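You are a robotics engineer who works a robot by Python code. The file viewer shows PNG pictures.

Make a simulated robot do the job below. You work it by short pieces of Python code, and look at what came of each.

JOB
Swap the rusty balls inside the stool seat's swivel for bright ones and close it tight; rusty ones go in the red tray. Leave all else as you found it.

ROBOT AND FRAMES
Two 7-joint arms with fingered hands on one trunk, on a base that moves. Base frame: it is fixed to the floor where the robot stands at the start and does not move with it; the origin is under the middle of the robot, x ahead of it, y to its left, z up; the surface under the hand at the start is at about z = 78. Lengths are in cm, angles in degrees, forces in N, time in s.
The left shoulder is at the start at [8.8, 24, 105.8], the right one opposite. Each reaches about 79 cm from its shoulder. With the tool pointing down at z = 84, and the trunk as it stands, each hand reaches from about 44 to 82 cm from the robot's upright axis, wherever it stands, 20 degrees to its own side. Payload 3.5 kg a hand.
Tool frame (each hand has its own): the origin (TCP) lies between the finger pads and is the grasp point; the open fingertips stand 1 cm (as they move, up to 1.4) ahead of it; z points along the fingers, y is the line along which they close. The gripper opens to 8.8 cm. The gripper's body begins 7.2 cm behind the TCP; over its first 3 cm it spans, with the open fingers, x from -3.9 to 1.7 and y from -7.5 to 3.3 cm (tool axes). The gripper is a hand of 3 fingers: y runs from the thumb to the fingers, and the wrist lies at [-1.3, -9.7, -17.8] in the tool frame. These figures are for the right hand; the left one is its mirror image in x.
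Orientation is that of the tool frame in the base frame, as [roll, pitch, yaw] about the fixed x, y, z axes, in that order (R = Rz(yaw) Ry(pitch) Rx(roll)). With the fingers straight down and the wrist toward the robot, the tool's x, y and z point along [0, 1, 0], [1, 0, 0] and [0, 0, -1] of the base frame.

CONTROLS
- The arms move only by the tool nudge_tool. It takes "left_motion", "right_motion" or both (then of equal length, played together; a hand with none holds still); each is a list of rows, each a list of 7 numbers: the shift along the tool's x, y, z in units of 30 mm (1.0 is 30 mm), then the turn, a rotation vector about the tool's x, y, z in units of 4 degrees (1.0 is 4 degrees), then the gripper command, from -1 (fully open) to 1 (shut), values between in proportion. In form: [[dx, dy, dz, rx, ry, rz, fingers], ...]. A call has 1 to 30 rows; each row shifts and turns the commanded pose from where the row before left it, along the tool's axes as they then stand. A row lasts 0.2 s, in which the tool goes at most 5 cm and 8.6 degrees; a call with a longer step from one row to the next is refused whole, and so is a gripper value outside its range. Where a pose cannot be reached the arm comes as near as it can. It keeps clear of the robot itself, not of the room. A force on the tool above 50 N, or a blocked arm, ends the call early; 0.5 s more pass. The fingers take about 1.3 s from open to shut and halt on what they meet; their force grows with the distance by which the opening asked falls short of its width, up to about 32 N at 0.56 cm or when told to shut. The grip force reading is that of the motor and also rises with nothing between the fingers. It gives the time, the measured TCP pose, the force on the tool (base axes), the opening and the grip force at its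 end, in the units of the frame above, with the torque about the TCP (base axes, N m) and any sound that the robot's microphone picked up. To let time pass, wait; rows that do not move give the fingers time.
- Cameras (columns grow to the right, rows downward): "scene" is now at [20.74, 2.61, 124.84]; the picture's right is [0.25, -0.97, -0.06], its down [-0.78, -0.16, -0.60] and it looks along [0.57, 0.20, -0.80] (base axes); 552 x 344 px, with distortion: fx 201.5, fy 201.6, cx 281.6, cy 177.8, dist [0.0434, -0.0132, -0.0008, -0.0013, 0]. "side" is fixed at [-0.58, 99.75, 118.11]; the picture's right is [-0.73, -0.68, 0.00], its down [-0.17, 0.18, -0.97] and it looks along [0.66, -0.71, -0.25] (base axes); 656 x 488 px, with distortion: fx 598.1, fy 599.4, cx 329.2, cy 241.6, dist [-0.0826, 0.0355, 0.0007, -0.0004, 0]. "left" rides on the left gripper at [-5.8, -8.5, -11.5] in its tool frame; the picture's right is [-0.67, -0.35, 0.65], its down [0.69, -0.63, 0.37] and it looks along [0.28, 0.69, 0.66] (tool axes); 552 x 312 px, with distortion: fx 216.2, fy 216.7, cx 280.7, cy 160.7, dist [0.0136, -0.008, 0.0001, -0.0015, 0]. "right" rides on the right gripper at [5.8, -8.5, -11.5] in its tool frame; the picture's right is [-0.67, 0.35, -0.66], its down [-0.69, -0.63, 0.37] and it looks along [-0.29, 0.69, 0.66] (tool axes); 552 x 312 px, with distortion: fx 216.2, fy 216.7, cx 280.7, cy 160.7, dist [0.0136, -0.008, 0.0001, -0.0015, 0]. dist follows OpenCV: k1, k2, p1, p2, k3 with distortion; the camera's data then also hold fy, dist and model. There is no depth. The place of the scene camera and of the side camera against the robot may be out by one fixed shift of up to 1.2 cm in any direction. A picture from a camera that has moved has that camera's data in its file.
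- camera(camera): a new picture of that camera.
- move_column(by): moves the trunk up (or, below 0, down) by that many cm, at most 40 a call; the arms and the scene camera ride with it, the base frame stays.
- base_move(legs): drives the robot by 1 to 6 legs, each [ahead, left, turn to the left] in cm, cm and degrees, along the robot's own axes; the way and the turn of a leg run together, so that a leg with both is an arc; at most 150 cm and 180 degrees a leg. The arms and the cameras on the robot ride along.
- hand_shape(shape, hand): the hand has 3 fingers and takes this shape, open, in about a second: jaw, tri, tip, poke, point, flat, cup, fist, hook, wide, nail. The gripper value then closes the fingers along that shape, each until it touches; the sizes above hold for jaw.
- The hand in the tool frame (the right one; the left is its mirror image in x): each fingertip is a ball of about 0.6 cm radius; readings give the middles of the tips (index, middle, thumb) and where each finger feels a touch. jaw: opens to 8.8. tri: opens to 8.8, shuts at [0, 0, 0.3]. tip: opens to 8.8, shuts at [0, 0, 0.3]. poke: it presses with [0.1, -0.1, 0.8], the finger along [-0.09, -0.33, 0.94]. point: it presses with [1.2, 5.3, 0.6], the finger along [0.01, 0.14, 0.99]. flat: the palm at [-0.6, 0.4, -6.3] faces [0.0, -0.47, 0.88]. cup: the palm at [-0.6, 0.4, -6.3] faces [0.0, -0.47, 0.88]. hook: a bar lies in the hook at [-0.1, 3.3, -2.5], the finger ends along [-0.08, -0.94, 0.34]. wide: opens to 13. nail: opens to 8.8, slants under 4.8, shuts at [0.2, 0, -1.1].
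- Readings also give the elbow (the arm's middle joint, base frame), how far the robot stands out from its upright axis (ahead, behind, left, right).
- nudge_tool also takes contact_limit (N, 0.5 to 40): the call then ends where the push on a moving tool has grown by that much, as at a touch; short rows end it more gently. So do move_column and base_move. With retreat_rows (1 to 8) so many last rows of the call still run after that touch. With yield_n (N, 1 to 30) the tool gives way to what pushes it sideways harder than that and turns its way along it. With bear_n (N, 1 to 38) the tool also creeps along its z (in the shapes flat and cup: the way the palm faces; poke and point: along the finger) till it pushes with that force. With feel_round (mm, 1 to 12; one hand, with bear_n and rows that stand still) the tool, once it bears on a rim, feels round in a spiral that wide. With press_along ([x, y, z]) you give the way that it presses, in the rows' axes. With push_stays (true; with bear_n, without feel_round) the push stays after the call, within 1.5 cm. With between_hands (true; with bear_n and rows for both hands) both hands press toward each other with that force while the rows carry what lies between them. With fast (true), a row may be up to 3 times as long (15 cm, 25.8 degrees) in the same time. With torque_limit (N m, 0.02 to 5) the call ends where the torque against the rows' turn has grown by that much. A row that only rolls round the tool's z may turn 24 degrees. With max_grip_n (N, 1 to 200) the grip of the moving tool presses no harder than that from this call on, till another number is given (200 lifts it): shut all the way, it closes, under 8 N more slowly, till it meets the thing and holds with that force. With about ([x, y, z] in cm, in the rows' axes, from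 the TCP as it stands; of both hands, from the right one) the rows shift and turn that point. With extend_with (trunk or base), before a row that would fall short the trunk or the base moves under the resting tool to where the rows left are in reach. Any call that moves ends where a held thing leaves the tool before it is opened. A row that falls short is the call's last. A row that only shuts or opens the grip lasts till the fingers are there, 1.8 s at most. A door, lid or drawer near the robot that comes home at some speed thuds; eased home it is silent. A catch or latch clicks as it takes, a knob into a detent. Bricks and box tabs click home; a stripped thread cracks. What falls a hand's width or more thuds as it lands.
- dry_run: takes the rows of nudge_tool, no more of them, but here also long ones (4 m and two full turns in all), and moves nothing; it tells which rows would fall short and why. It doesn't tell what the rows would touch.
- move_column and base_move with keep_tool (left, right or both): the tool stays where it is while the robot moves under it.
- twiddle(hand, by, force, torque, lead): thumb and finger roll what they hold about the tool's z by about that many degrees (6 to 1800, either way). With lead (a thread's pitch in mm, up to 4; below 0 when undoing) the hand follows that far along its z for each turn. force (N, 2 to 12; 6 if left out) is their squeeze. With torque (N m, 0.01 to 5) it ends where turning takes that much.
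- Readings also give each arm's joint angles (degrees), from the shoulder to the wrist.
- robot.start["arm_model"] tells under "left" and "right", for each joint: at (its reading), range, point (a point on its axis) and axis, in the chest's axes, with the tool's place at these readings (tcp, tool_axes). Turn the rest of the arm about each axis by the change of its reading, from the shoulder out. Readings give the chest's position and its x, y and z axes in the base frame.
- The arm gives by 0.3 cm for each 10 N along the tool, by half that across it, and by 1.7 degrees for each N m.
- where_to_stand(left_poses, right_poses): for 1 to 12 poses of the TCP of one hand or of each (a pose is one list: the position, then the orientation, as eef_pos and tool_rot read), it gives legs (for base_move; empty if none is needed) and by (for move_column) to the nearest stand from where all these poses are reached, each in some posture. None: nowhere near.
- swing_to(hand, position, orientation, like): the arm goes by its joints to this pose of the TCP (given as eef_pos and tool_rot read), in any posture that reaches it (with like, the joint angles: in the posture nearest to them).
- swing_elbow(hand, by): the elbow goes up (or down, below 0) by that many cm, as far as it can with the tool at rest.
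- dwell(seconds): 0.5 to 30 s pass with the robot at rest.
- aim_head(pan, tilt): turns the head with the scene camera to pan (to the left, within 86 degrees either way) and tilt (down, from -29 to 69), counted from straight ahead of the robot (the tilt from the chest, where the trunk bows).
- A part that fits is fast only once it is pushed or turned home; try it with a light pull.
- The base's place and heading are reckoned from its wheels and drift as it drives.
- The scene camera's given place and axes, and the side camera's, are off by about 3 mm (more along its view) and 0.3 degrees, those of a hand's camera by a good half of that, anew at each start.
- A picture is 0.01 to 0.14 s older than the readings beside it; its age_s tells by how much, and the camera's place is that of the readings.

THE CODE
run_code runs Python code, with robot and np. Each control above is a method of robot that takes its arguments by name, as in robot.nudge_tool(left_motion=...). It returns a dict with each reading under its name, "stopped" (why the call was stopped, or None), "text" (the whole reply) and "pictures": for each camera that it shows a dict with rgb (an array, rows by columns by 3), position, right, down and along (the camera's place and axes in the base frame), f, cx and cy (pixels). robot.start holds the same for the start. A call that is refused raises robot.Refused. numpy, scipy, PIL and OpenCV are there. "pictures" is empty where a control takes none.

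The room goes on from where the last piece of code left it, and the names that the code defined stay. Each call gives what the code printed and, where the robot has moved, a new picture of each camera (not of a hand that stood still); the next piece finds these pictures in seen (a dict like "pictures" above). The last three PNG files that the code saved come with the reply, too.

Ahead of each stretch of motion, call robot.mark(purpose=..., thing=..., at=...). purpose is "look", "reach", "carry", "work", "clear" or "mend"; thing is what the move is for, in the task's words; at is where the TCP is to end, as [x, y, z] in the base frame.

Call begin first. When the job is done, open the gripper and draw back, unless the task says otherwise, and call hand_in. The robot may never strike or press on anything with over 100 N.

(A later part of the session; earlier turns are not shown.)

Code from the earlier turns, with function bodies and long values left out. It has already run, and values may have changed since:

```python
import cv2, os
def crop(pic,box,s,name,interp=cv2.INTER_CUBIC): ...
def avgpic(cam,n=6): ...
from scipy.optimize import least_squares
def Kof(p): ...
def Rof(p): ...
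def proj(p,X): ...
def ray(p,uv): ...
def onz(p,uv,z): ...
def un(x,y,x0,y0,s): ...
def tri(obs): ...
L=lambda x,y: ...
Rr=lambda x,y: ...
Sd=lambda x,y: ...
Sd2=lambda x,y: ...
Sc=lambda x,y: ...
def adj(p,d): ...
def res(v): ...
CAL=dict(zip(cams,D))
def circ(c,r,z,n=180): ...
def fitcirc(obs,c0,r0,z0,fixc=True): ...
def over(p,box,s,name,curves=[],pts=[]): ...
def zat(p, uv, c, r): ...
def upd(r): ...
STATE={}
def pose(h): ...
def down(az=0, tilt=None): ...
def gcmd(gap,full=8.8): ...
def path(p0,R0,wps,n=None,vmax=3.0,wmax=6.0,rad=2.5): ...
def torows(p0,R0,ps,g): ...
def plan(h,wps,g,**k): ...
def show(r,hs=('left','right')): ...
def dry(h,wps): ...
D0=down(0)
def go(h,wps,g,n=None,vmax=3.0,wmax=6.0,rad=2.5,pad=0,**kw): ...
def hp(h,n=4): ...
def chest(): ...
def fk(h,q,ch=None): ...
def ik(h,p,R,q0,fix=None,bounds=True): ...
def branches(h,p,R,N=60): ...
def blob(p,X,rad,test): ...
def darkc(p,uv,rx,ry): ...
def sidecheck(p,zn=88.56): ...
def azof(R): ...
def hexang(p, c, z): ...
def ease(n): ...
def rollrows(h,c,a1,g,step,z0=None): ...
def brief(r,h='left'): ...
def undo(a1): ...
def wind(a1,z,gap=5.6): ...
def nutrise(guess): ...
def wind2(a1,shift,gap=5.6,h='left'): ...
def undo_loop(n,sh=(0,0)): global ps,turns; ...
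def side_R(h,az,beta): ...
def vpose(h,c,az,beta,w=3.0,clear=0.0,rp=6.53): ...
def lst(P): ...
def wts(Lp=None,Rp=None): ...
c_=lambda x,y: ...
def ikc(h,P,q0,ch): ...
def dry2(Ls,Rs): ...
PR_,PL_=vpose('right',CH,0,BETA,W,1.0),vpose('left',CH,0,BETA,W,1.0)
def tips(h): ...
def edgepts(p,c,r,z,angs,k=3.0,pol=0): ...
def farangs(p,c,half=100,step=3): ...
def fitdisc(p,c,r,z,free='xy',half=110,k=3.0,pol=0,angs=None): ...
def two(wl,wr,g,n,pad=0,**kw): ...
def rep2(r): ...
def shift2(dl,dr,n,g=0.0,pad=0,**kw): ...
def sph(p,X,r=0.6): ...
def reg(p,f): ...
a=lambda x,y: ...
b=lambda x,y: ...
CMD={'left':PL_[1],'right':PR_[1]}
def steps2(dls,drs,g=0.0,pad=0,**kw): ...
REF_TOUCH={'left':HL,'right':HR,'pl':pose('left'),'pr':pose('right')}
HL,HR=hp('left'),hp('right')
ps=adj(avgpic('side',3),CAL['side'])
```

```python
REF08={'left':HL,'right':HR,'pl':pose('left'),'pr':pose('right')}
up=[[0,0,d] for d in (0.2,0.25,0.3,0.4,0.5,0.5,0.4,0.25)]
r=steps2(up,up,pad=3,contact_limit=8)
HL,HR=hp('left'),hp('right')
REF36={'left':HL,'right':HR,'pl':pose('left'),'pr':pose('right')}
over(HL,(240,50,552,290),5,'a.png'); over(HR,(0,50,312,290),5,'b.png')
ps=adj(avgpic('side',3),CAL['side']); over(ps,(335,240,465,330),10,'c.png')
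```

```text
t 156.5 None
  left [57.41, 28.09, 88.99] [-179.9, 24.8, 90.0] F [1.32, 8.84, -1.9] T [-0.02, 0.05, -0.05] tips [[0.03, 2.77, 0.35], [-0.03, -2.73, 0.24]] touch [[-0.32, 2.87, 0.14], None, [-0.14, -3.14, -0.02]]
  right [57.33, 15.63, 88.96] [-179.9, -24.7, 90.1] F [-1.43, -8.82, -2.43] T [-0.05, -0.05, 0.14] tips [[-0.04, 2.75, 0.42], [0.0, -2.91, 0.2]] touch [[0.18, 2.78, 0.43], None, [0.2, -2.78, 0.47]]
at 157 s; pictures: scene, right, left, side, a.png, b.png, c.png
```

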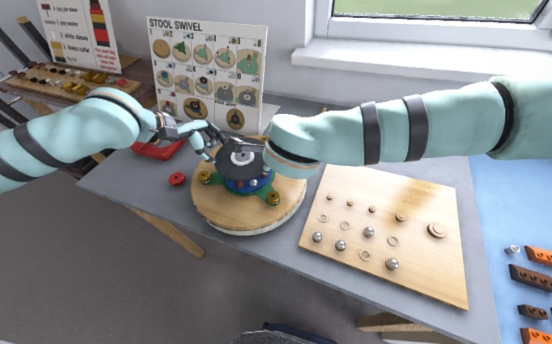

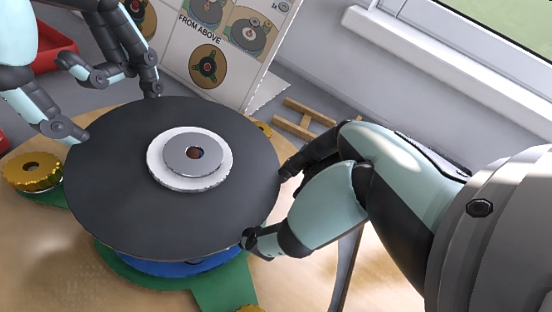

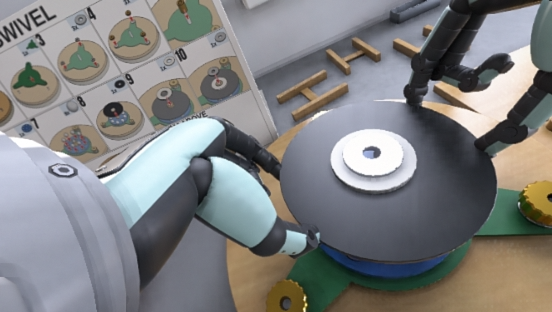

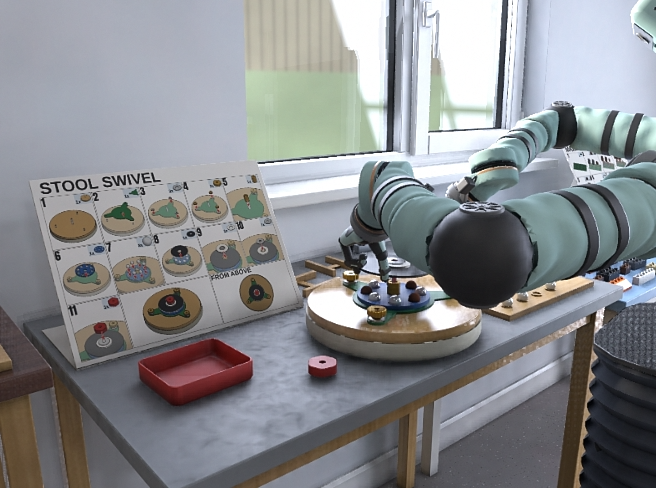

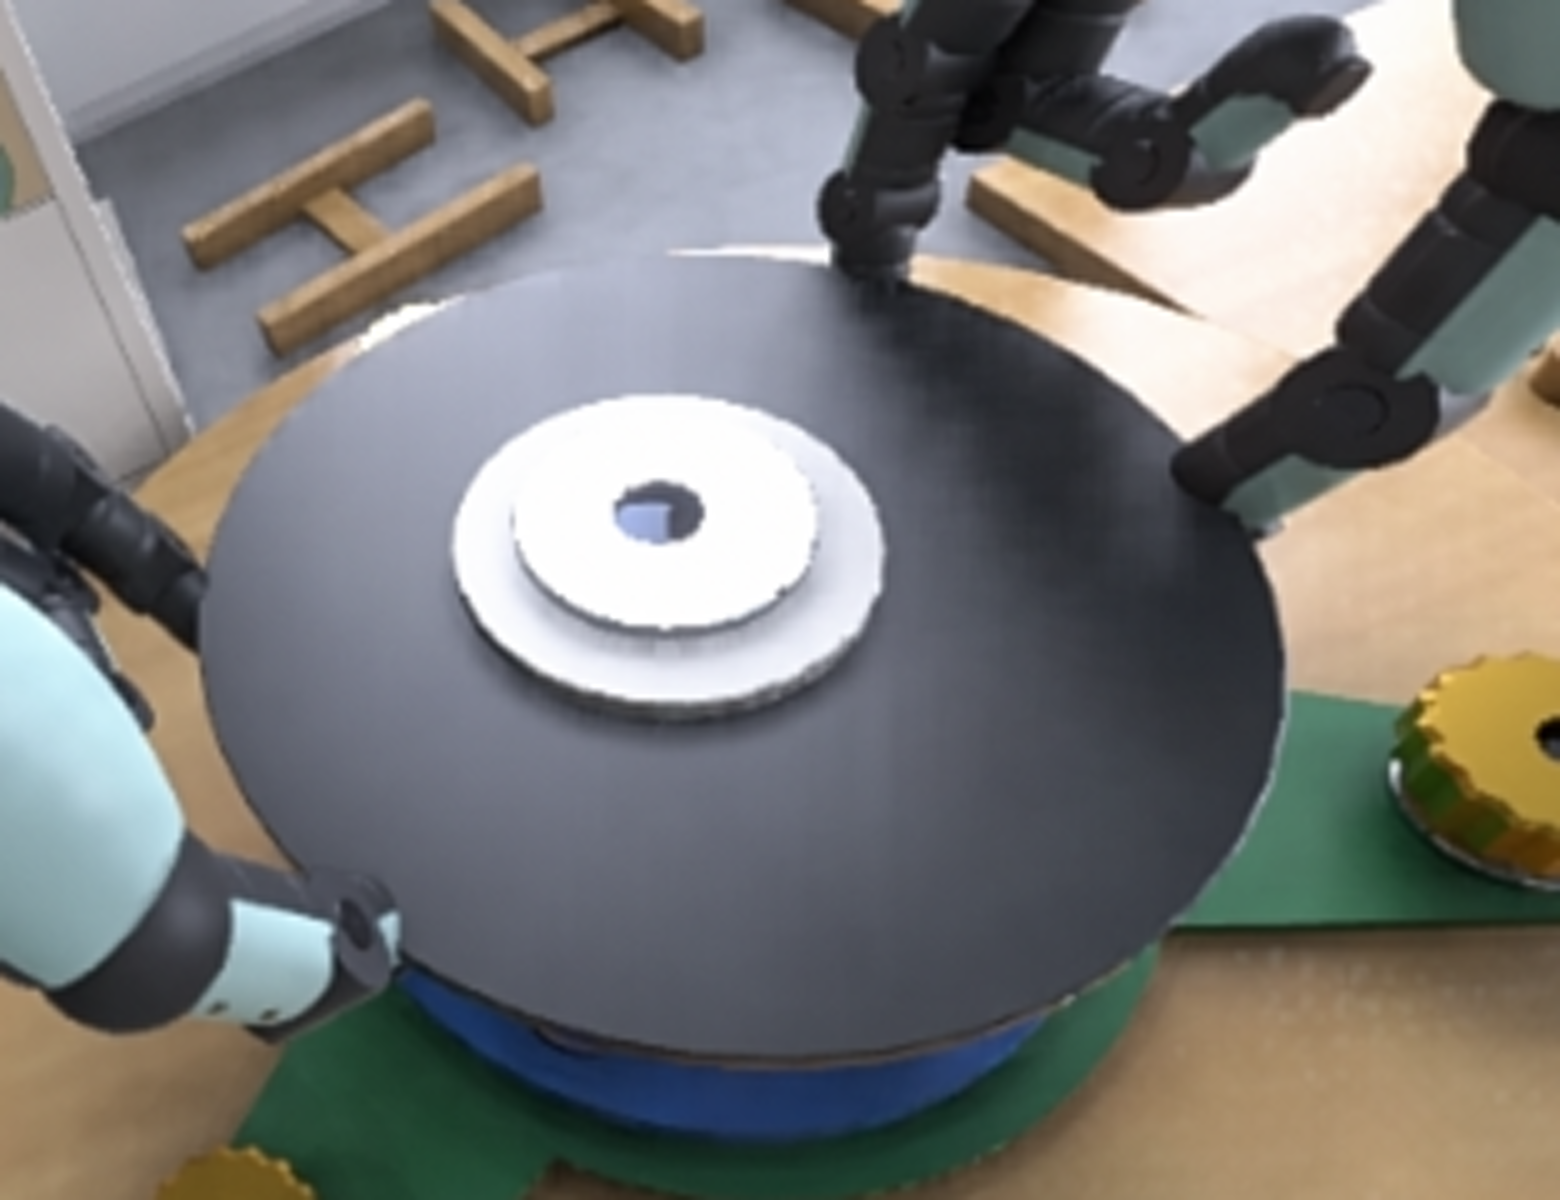

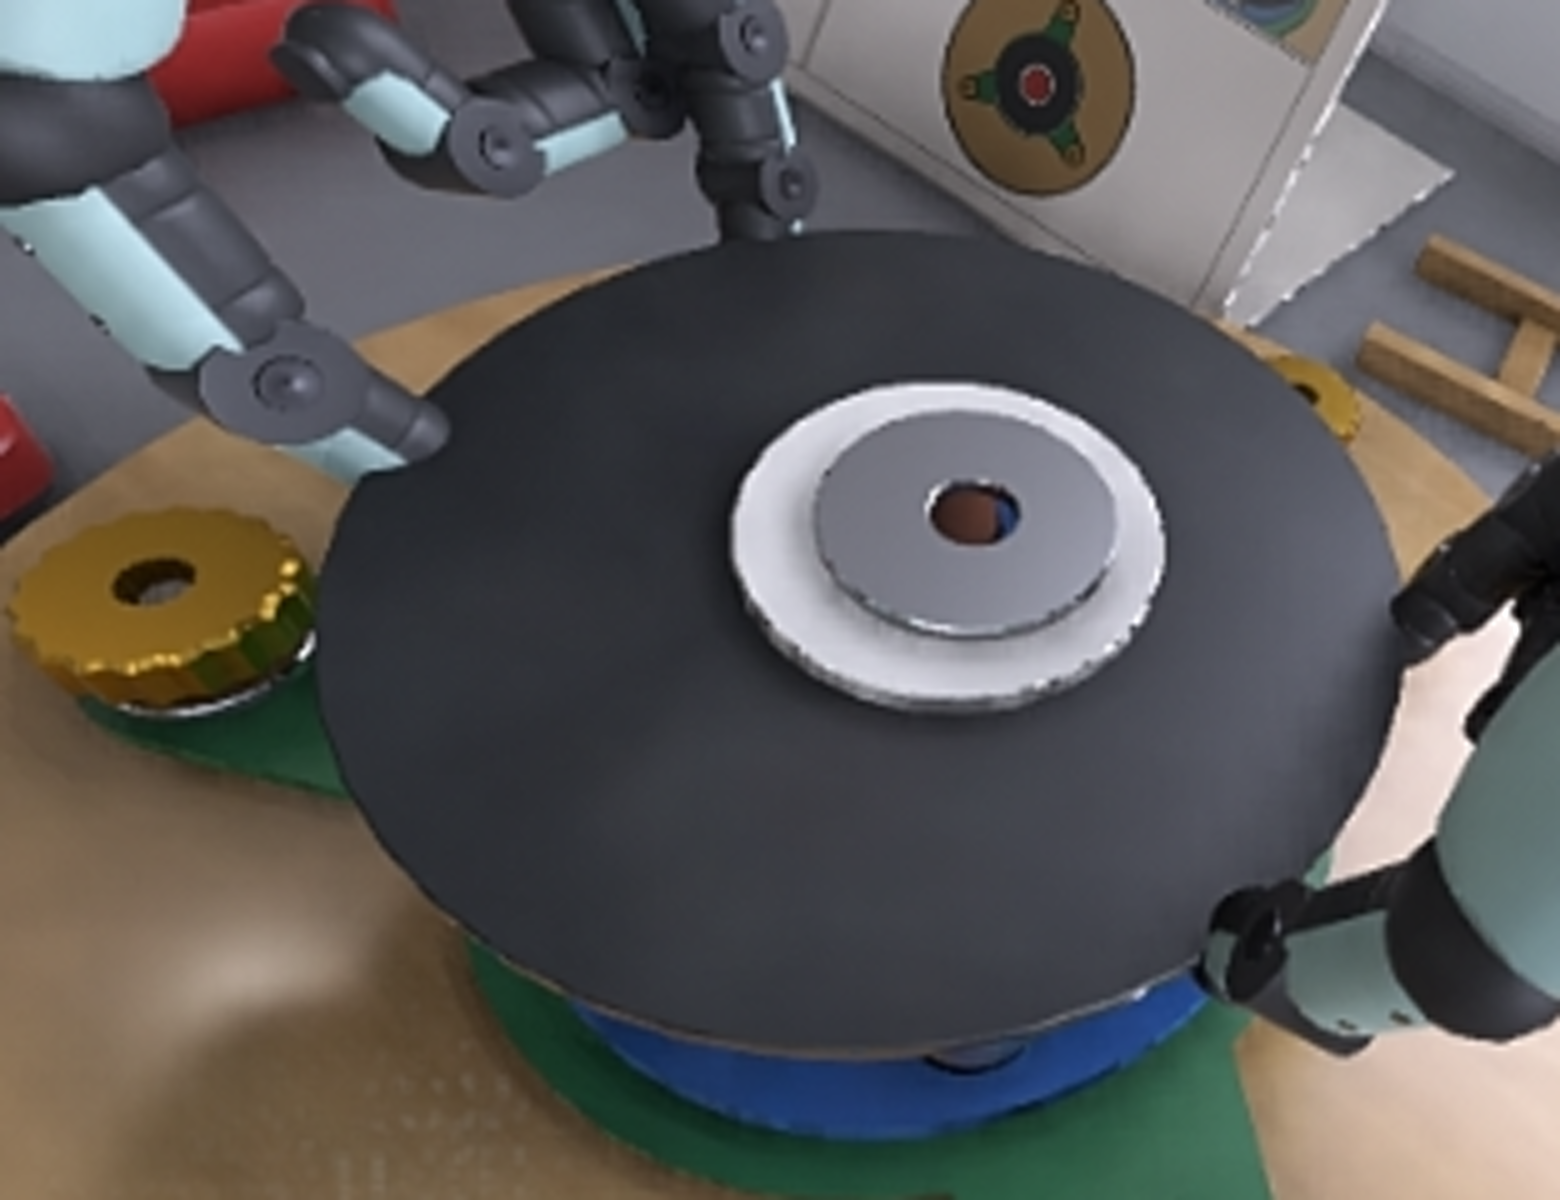

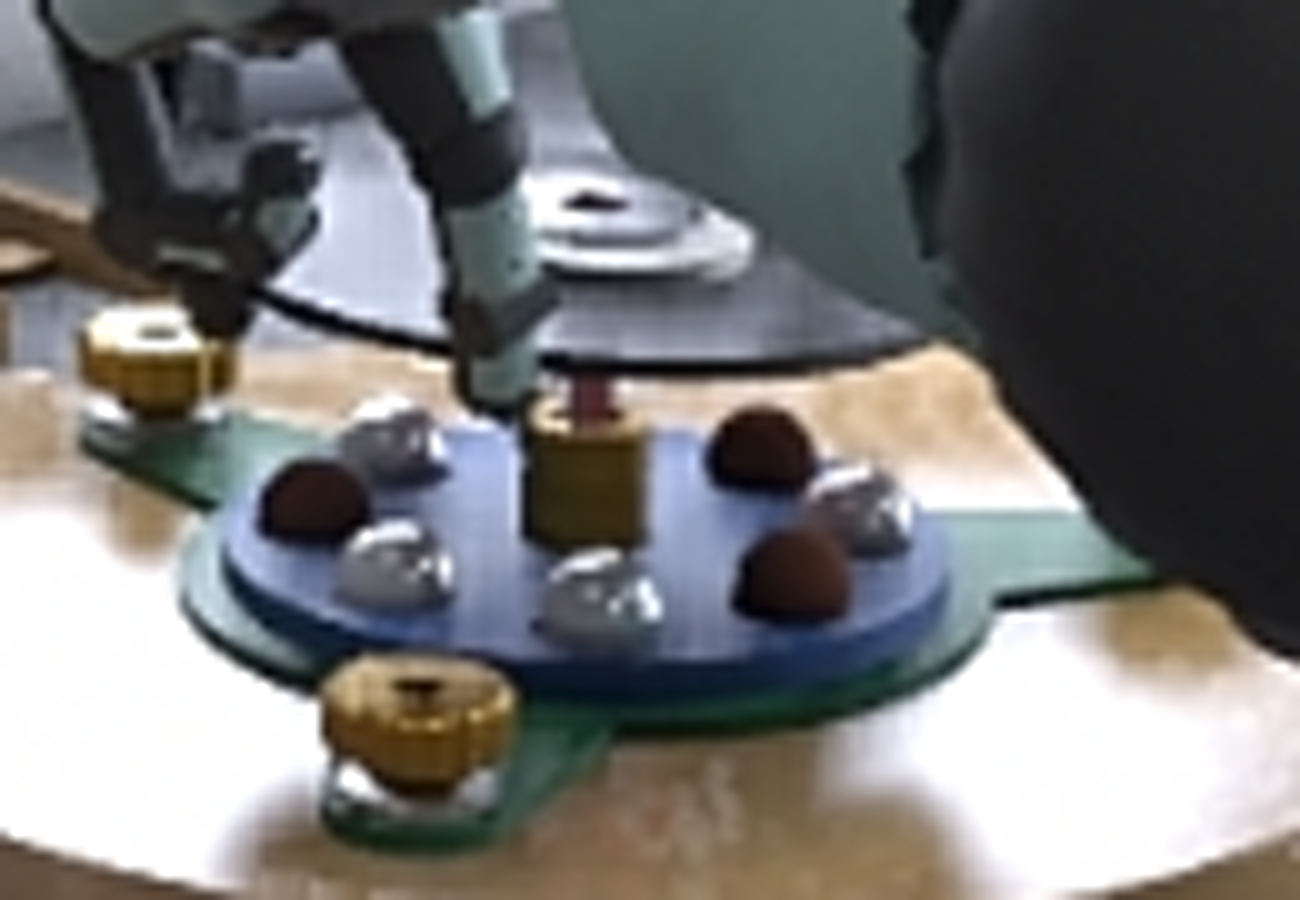

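```python
def ring3(c,n,r,A):
    n=n/np.linalg.norm(n); e1=np.cross([0,1,0],n); e1/=np.linalg.norm(e1); e2=np.cross(n,e1)
    return c+r*(np.cos(A)[:,None]*e1+np.sin(A)[:,None]*e2)
def edges3(p,c,n,r,A,k,pol=0,gmin=8):
    im=cv2.GaussianBlur(p['rgb'].astype(np.float32),(0,0),0.5); H,Wd=im.shape[:2]; ts=np.arange(-k,k+.01,0.125); out=[]
    U=proj(p,ring3(c,n,r,A)); U2=proj(p,ring3(c,n,r,A+0.002)); U3=proj(p,ring3(c,n,r+0.01,A))
    for a,u,u2,u3 in zip(A,U,U2,U3):
        tg=u2-u; m=np.array([tg[1],-tg[0]]); m/=np.linalg.norm(m)
        if m@(u3-u)<0: m=-m
        if not(k+2<u[0]<Wd-k-2 and k+2<u[1]<H-k-2): continue
        S=(u+ts[:,None]*m).astype(np.float32); v=cv2.remap(im,S[None,:,0],S[None,:,1],cv2.INTER_CUBIC)[0]
        dv=v[8:]-v[:-8]; g=np.linalg.norm(dv,axis=1) if pol==0 else pol*dv.mean(1); i=np.argmax(g)
        if g[i]<gmin or i==0 or i==len(g)-1: continue
        lo,hi=max(0,i-5),min(len(g),i+6); w=np.clip(g[lo:hi]-0.7*g[i],0,None)
        out.append((a,u+m*(w@ts[4:-4][lo:hi]/w.sum()),m))
    return np.array([e[0] for e in out]),np.array([e[1] for e in out]),np.array([e[2] for e in out])
def fitplate(p,c0,r=6.55,th=0.3,k0=6):
    """top-face centre and slopes; the outline is the top edge on the far side and the bottom edge on the near side"""
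    v=np.r_[c0,0,0].astype(float)
    for it,k in enumerate((k0,3,2,1.6)):
        d=v[:2]-p['position'][:2]; a0=np.arctan2(d[1],d[0])
        n=np.array([-v[3],-v[4],1.]); cut=np.arccos(np.clip(-r/np.linalg.norm(d),-1,1))
        Ef=edges3(p,v[:3],n,r,a0+np.arange(-cut+.1,cut-.1,0.04),k)
        En=edges3(p,v[:3]-[0,0,th],n,r,a0+np.arange(cut+.15,2*np.pi-cut-.15,0.04),k)
        def f(x):
            n=np.array([-x[3],-x[4],1.]); o=[]
            for E,dz in((Ef,0),(En,th)):
                if len(E[0]): o.append(((proj(p,ring3(x[:3]-[0,0,dz],n,r,E[0]))-E[1])*E[2]).sum(1))
            return np.concatenate(o+[x[3:]*2])
        s=least_squares(f,v,loss='cauchy',f_scale=0.3); v=s.x
    return v,np.median(np.abs(s.fun))
def fitwash(p,v,r,h,pol,half=180,k0=4,c0=None):
    n=np.array([-v[3],-v[4],1.]); nn=n/np.linalg.norm(n); o=np.zeros(2) if c0 is None else np.array(c0,float); rr=r
    cen=lambda o:v[:3]+nn*h+np.r_[o,v[3]*o[0]+v[4]*o[1]]
    d=v[:2]-p['position'][:2]; a0=np.arctan2(d[1],d[0]); x=np.r_[o,r]
    for k in (k0,2,1.6):
        E=edges3(p,cen(x[:2]),n,x[2],a0+np.radians(np.arange(-half,half,3.)),k,pol,5)
        s=least_squares(lambda x:np.r_[((proj(p,ring3(cen(x[:2]),n,x[2],E[0]))-E[1])*E[2]).sum(1),(x[2]-r)*10],x,loss='cauchy',f_scale=0.3); x=s.x
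    return x,cen(x[:2])
def survey(pics,z,c=(57.2,21.8),hs=0.62,lab=''):
    out={}
    for h in('left','right'):
        p=pics[h]; v,m=fitplate(p,np.r_[c,z]); w,_=fitwash(p,v,2.68,0.36,-1)
        s,_=fitwash(p,v,1.87,hs,1 if h=='right' else -1,half=130 if h=='right' else 180)
        print(lab,h,'centre',v[:3],'slope deg',np.degrees(v[3:]).round(1),'res %.2f'%m,'white',w,'steel',s); out[h]=(v,w,s)
    return out
_=survey(REF_TOUCH,85.87,hs=0.73,lab='touch'); _=survey(REF08,86.67,lab='0.8'); SV36=survey(REF36,89.4,lab='3.6')
for h,nm,box in(('left','a.png',(240,50,552,290)),('right','b.png',(0,50,312,290))):
    v,w,s=SV36[h]; n=np.array([-v[3],-v[4],1.]); A=np.linspace(0,2*np.pi,200)
    over(REF36[h],box,5,nm,[ring3(v[:3],n,6.55,A),ring3(v[:3]+n*.36+np.r_[w[:2],0],n,w[2],A),ring3(v[:3]+n*.62+np.r_[s[:2],0],n,s[2],A),ring3(v[:3]+n*.62+np.r_[s[:2],0],n,.54,A)])
```

```text
touch left centre [57.283 21.631 85.911] slope deg [ 0.2 -0.1] res 0.19 white [ 0.05  -0.074  2.674] steel [ 0.015 -0.074  1.862]
touch right centre [57.14  21.86  85.862] slope deg [-0.3 -0.3] res 0.13 white [ 0.003 -0.021  2.693] steel [-0.037 -0.002  1.903]
0.8 left centre [57.203 21.701 86.705] slope deg [1.9 1. ] res 0.17 white [ 0.035 -0.065  2.676] steel [ 0.12  -0.104  1.858]
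0.8 right centre [56.919 21.828 86.419] slope deg [1.9 1. ] res 0.14 white [0.055 0.01  2.688] steel [0.15  0.007 1.889]
3.6 left centre [57.188 21.732 89.454] slope deg [0.6 2.8] res 0.13 white [-0.046  0.013  2.692] steel [-0.01  -0.085  1.861]
3.6 right centre [57.114 22.045 89.263] slope deg [1.3 2.1] res 0.09 white [0.056 0.003 2.68 ] steel [ 0.091 -0.103  1.917]
at 157 s; pictures: a.png, b.png
```

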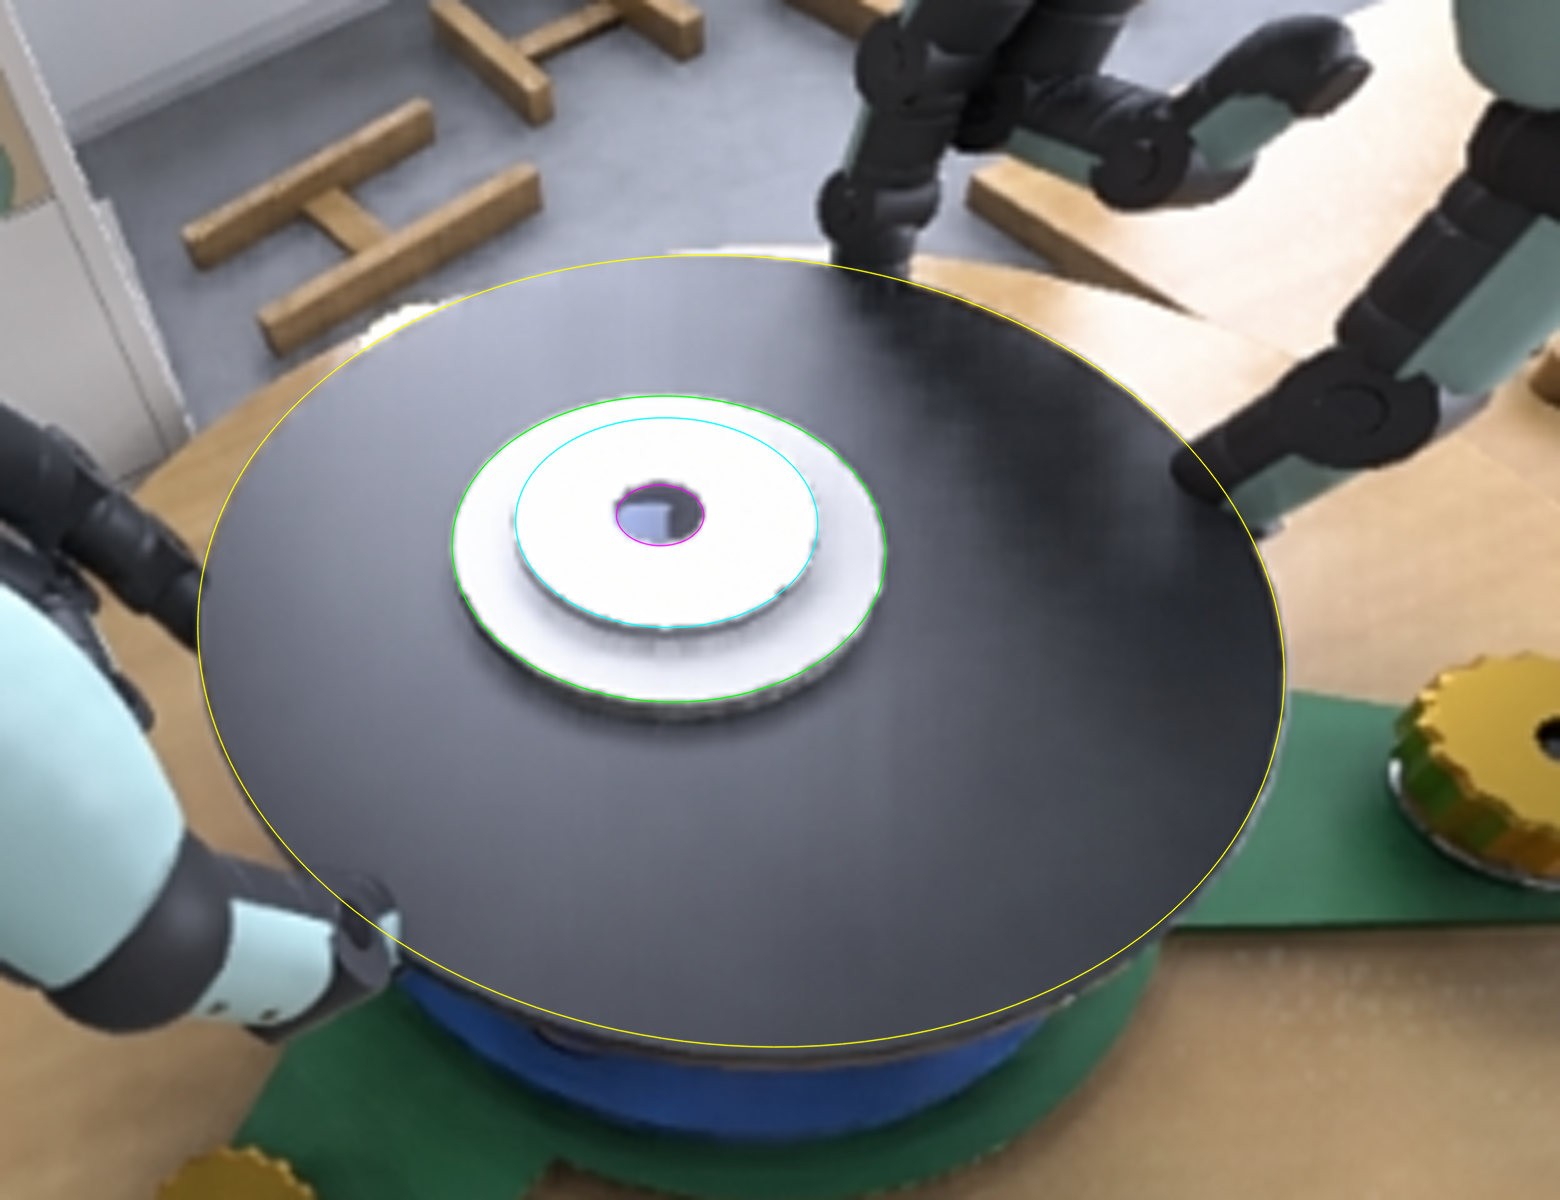

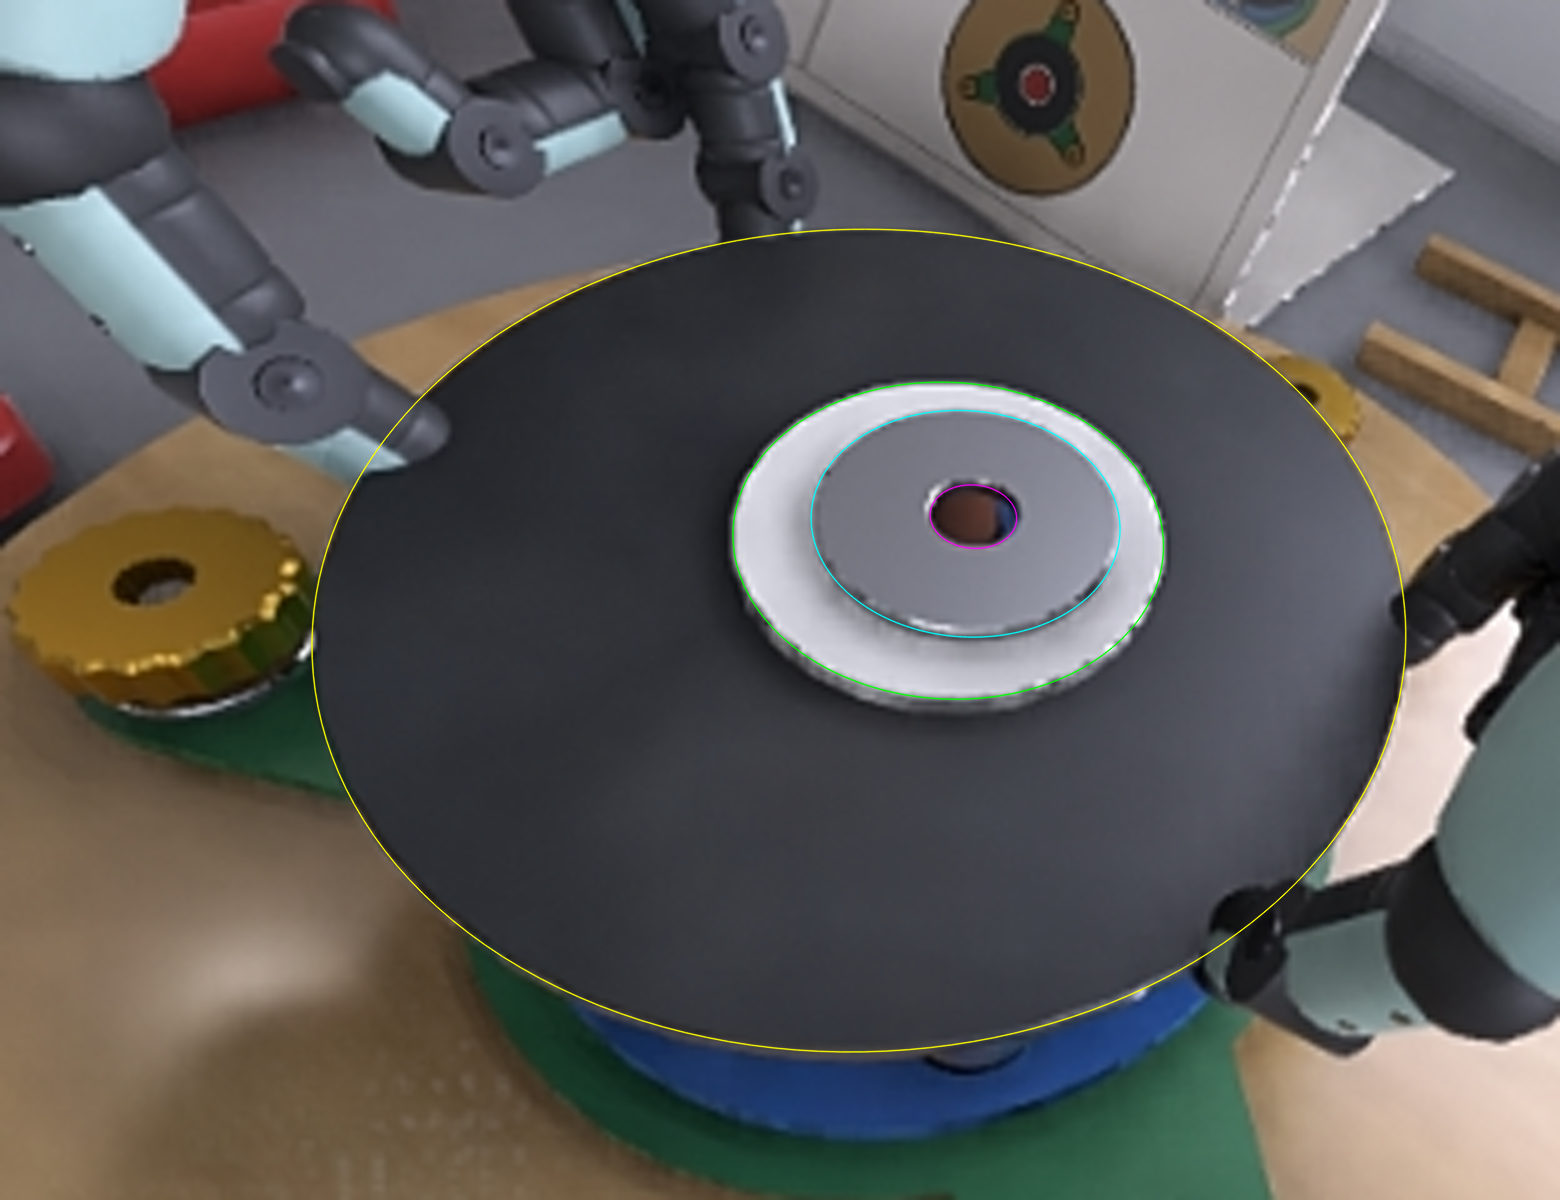

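```python
def dsteps(wps,n,rad=2.0):
    P_=path(np.zeros(3),D0,[(w,D0) for w in wps],n=n,rad=rad); Q=np.array([np.zeros(3)]+[p for p,_ in P_]); return np.diff(Q,axis=0)
def clearance(h,pt=(57.2,21.7,87.9)):
    pts=fk(h,STATE[h+'_joint angles'])[2]; a,b=np.array(STATE[h+'_elbow']),pts[5]; t=np.clip((np.array(pt)-a)@(b-a)/((b-a)@(b-a)),0,1)
    return a,b.round(1),round(float(np.linalg.norm(a+t*(b-a)-pt)),1)
robot.mark(purpose='carry',thing='dark top plate with its two washers (to the wooden rest)',at=[77.8,0.8,79.4])
d=dsteps([[0,0,2.0],[10.2,-13.6,1.5]],17); u=np.diff(np.r_[0,ease(17)])[:,None]
r=steps2(d+u*[0,0.04,-0.22],d+u*[0,-0.04,0.22],pad=2)
print(clearance('left'),STATE['left_joint angles'],STATE['right_joint angles'])
PIC={h:hp(h,2) for h in('left','right')}; SV=survey(PIC,90.9,c=(67.4,8.3))
```

```text
t 160.6 None
  left [67.5, 14.46, 90.33] [-179.9, 24.8, 89.8] F [0.31, 6.23, -2.53] T [-0.02, -0.05, -0.1] tips [[0.0, 2.72, 0.39], [-0.01, -2.93, 0.3]] touch [[-0.36, 3.17, 0.25], None, [-0.2, -3.18, 0.02]]
  right [67.44, 1.95, 90.83] [-179.8, -24.8, 89.8] F [0.19, -6.28, -2.34] T [-0.03, 0.06, 0.06] tips [[-0.05, 2.75, 0.36], [0.1, -2.8, 0.26]] touch [[0.31, 3.02, 0.78], None, [0.44, -2.73, 0.45]]
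(array([38.95, 43.64, 98.33]), array([ 57.4,  22.9, 106.2]), 17.8) [65.3, 57.6, -36.5, 105.6, 81.7, -79.4, 85.4] [105.5, 46.7, -84.9, 98.2, -136.4, 60.5, -98.6]
 left centre [67.354  8.231 90.658] slope deg [-3.  -0.9] res 0.12 white [ 0.057 -0.057  2.674] steel [ 0.105 -0.153  1.838]
 right centre [67.184  8.328 90.813] slope deg [-2.8 -2.2] res 0.20 white [-0.06   0.017  2.626] steel [-0.003 -0.065  1.85 ]
at 161 s; pictures: scene, right, left, side
```

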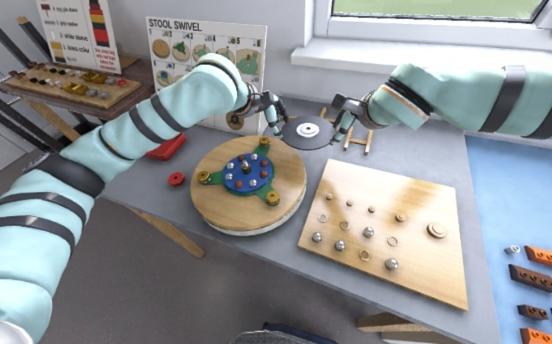

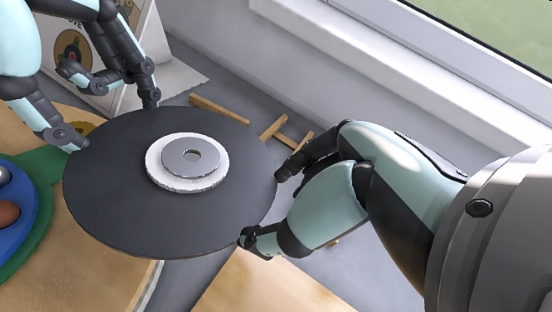

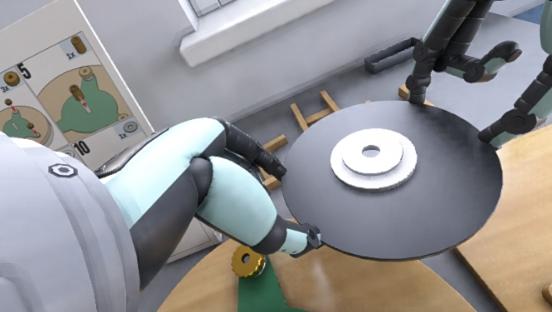

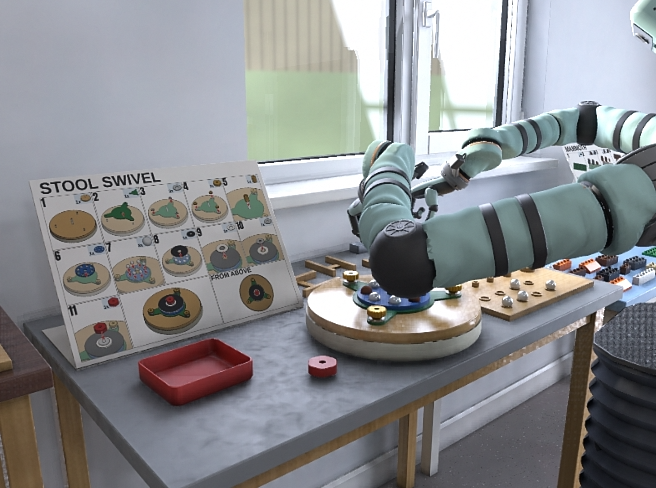

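```python
A=np.linspace(0,2*np.pi,200)
for h,nm,box in(('left','a.png',(240,50,552,290)),('right','b.png',(0,50,312,290))):
    v,w,s=SV[h]; n=np.array([-v[3],-v[4],1.])
    over(PIC[h],box,5,nm,[ring3(v[:3],n,6.55,A)])
cc3=adj(avgpic('scene',2),CAL['scene']); over(cc3,(200,90,390,205),8,'c.png')
for h in('left','right'):
    v=SV[h][0]
    for t in tips(h)[::2]: print(h,t,'plate mid above tip centre %.2f'%(v[2]-0.15+v[3]*(t[0]-v[0])+v[4]*(t[1]-v[1])-t[2]),'r %.2f'%np.linalg.norm(t[:2]-v[:2]))
```

```text
left [70.219 14.285 89.972] plate mid above tip centre 0.29 r 6.70
left [64.569 14.337 90.067] plate mid above tip centre 0.49 r 6.71
right [70.189  2.05  90.474] plate mid above tip centre 0.28 r 6.96
right [64.64   2.156 90.645] plate mid above tip centre 0.38 r 6.68
at 161 s; pictures: a.png, b.png, c.png
```

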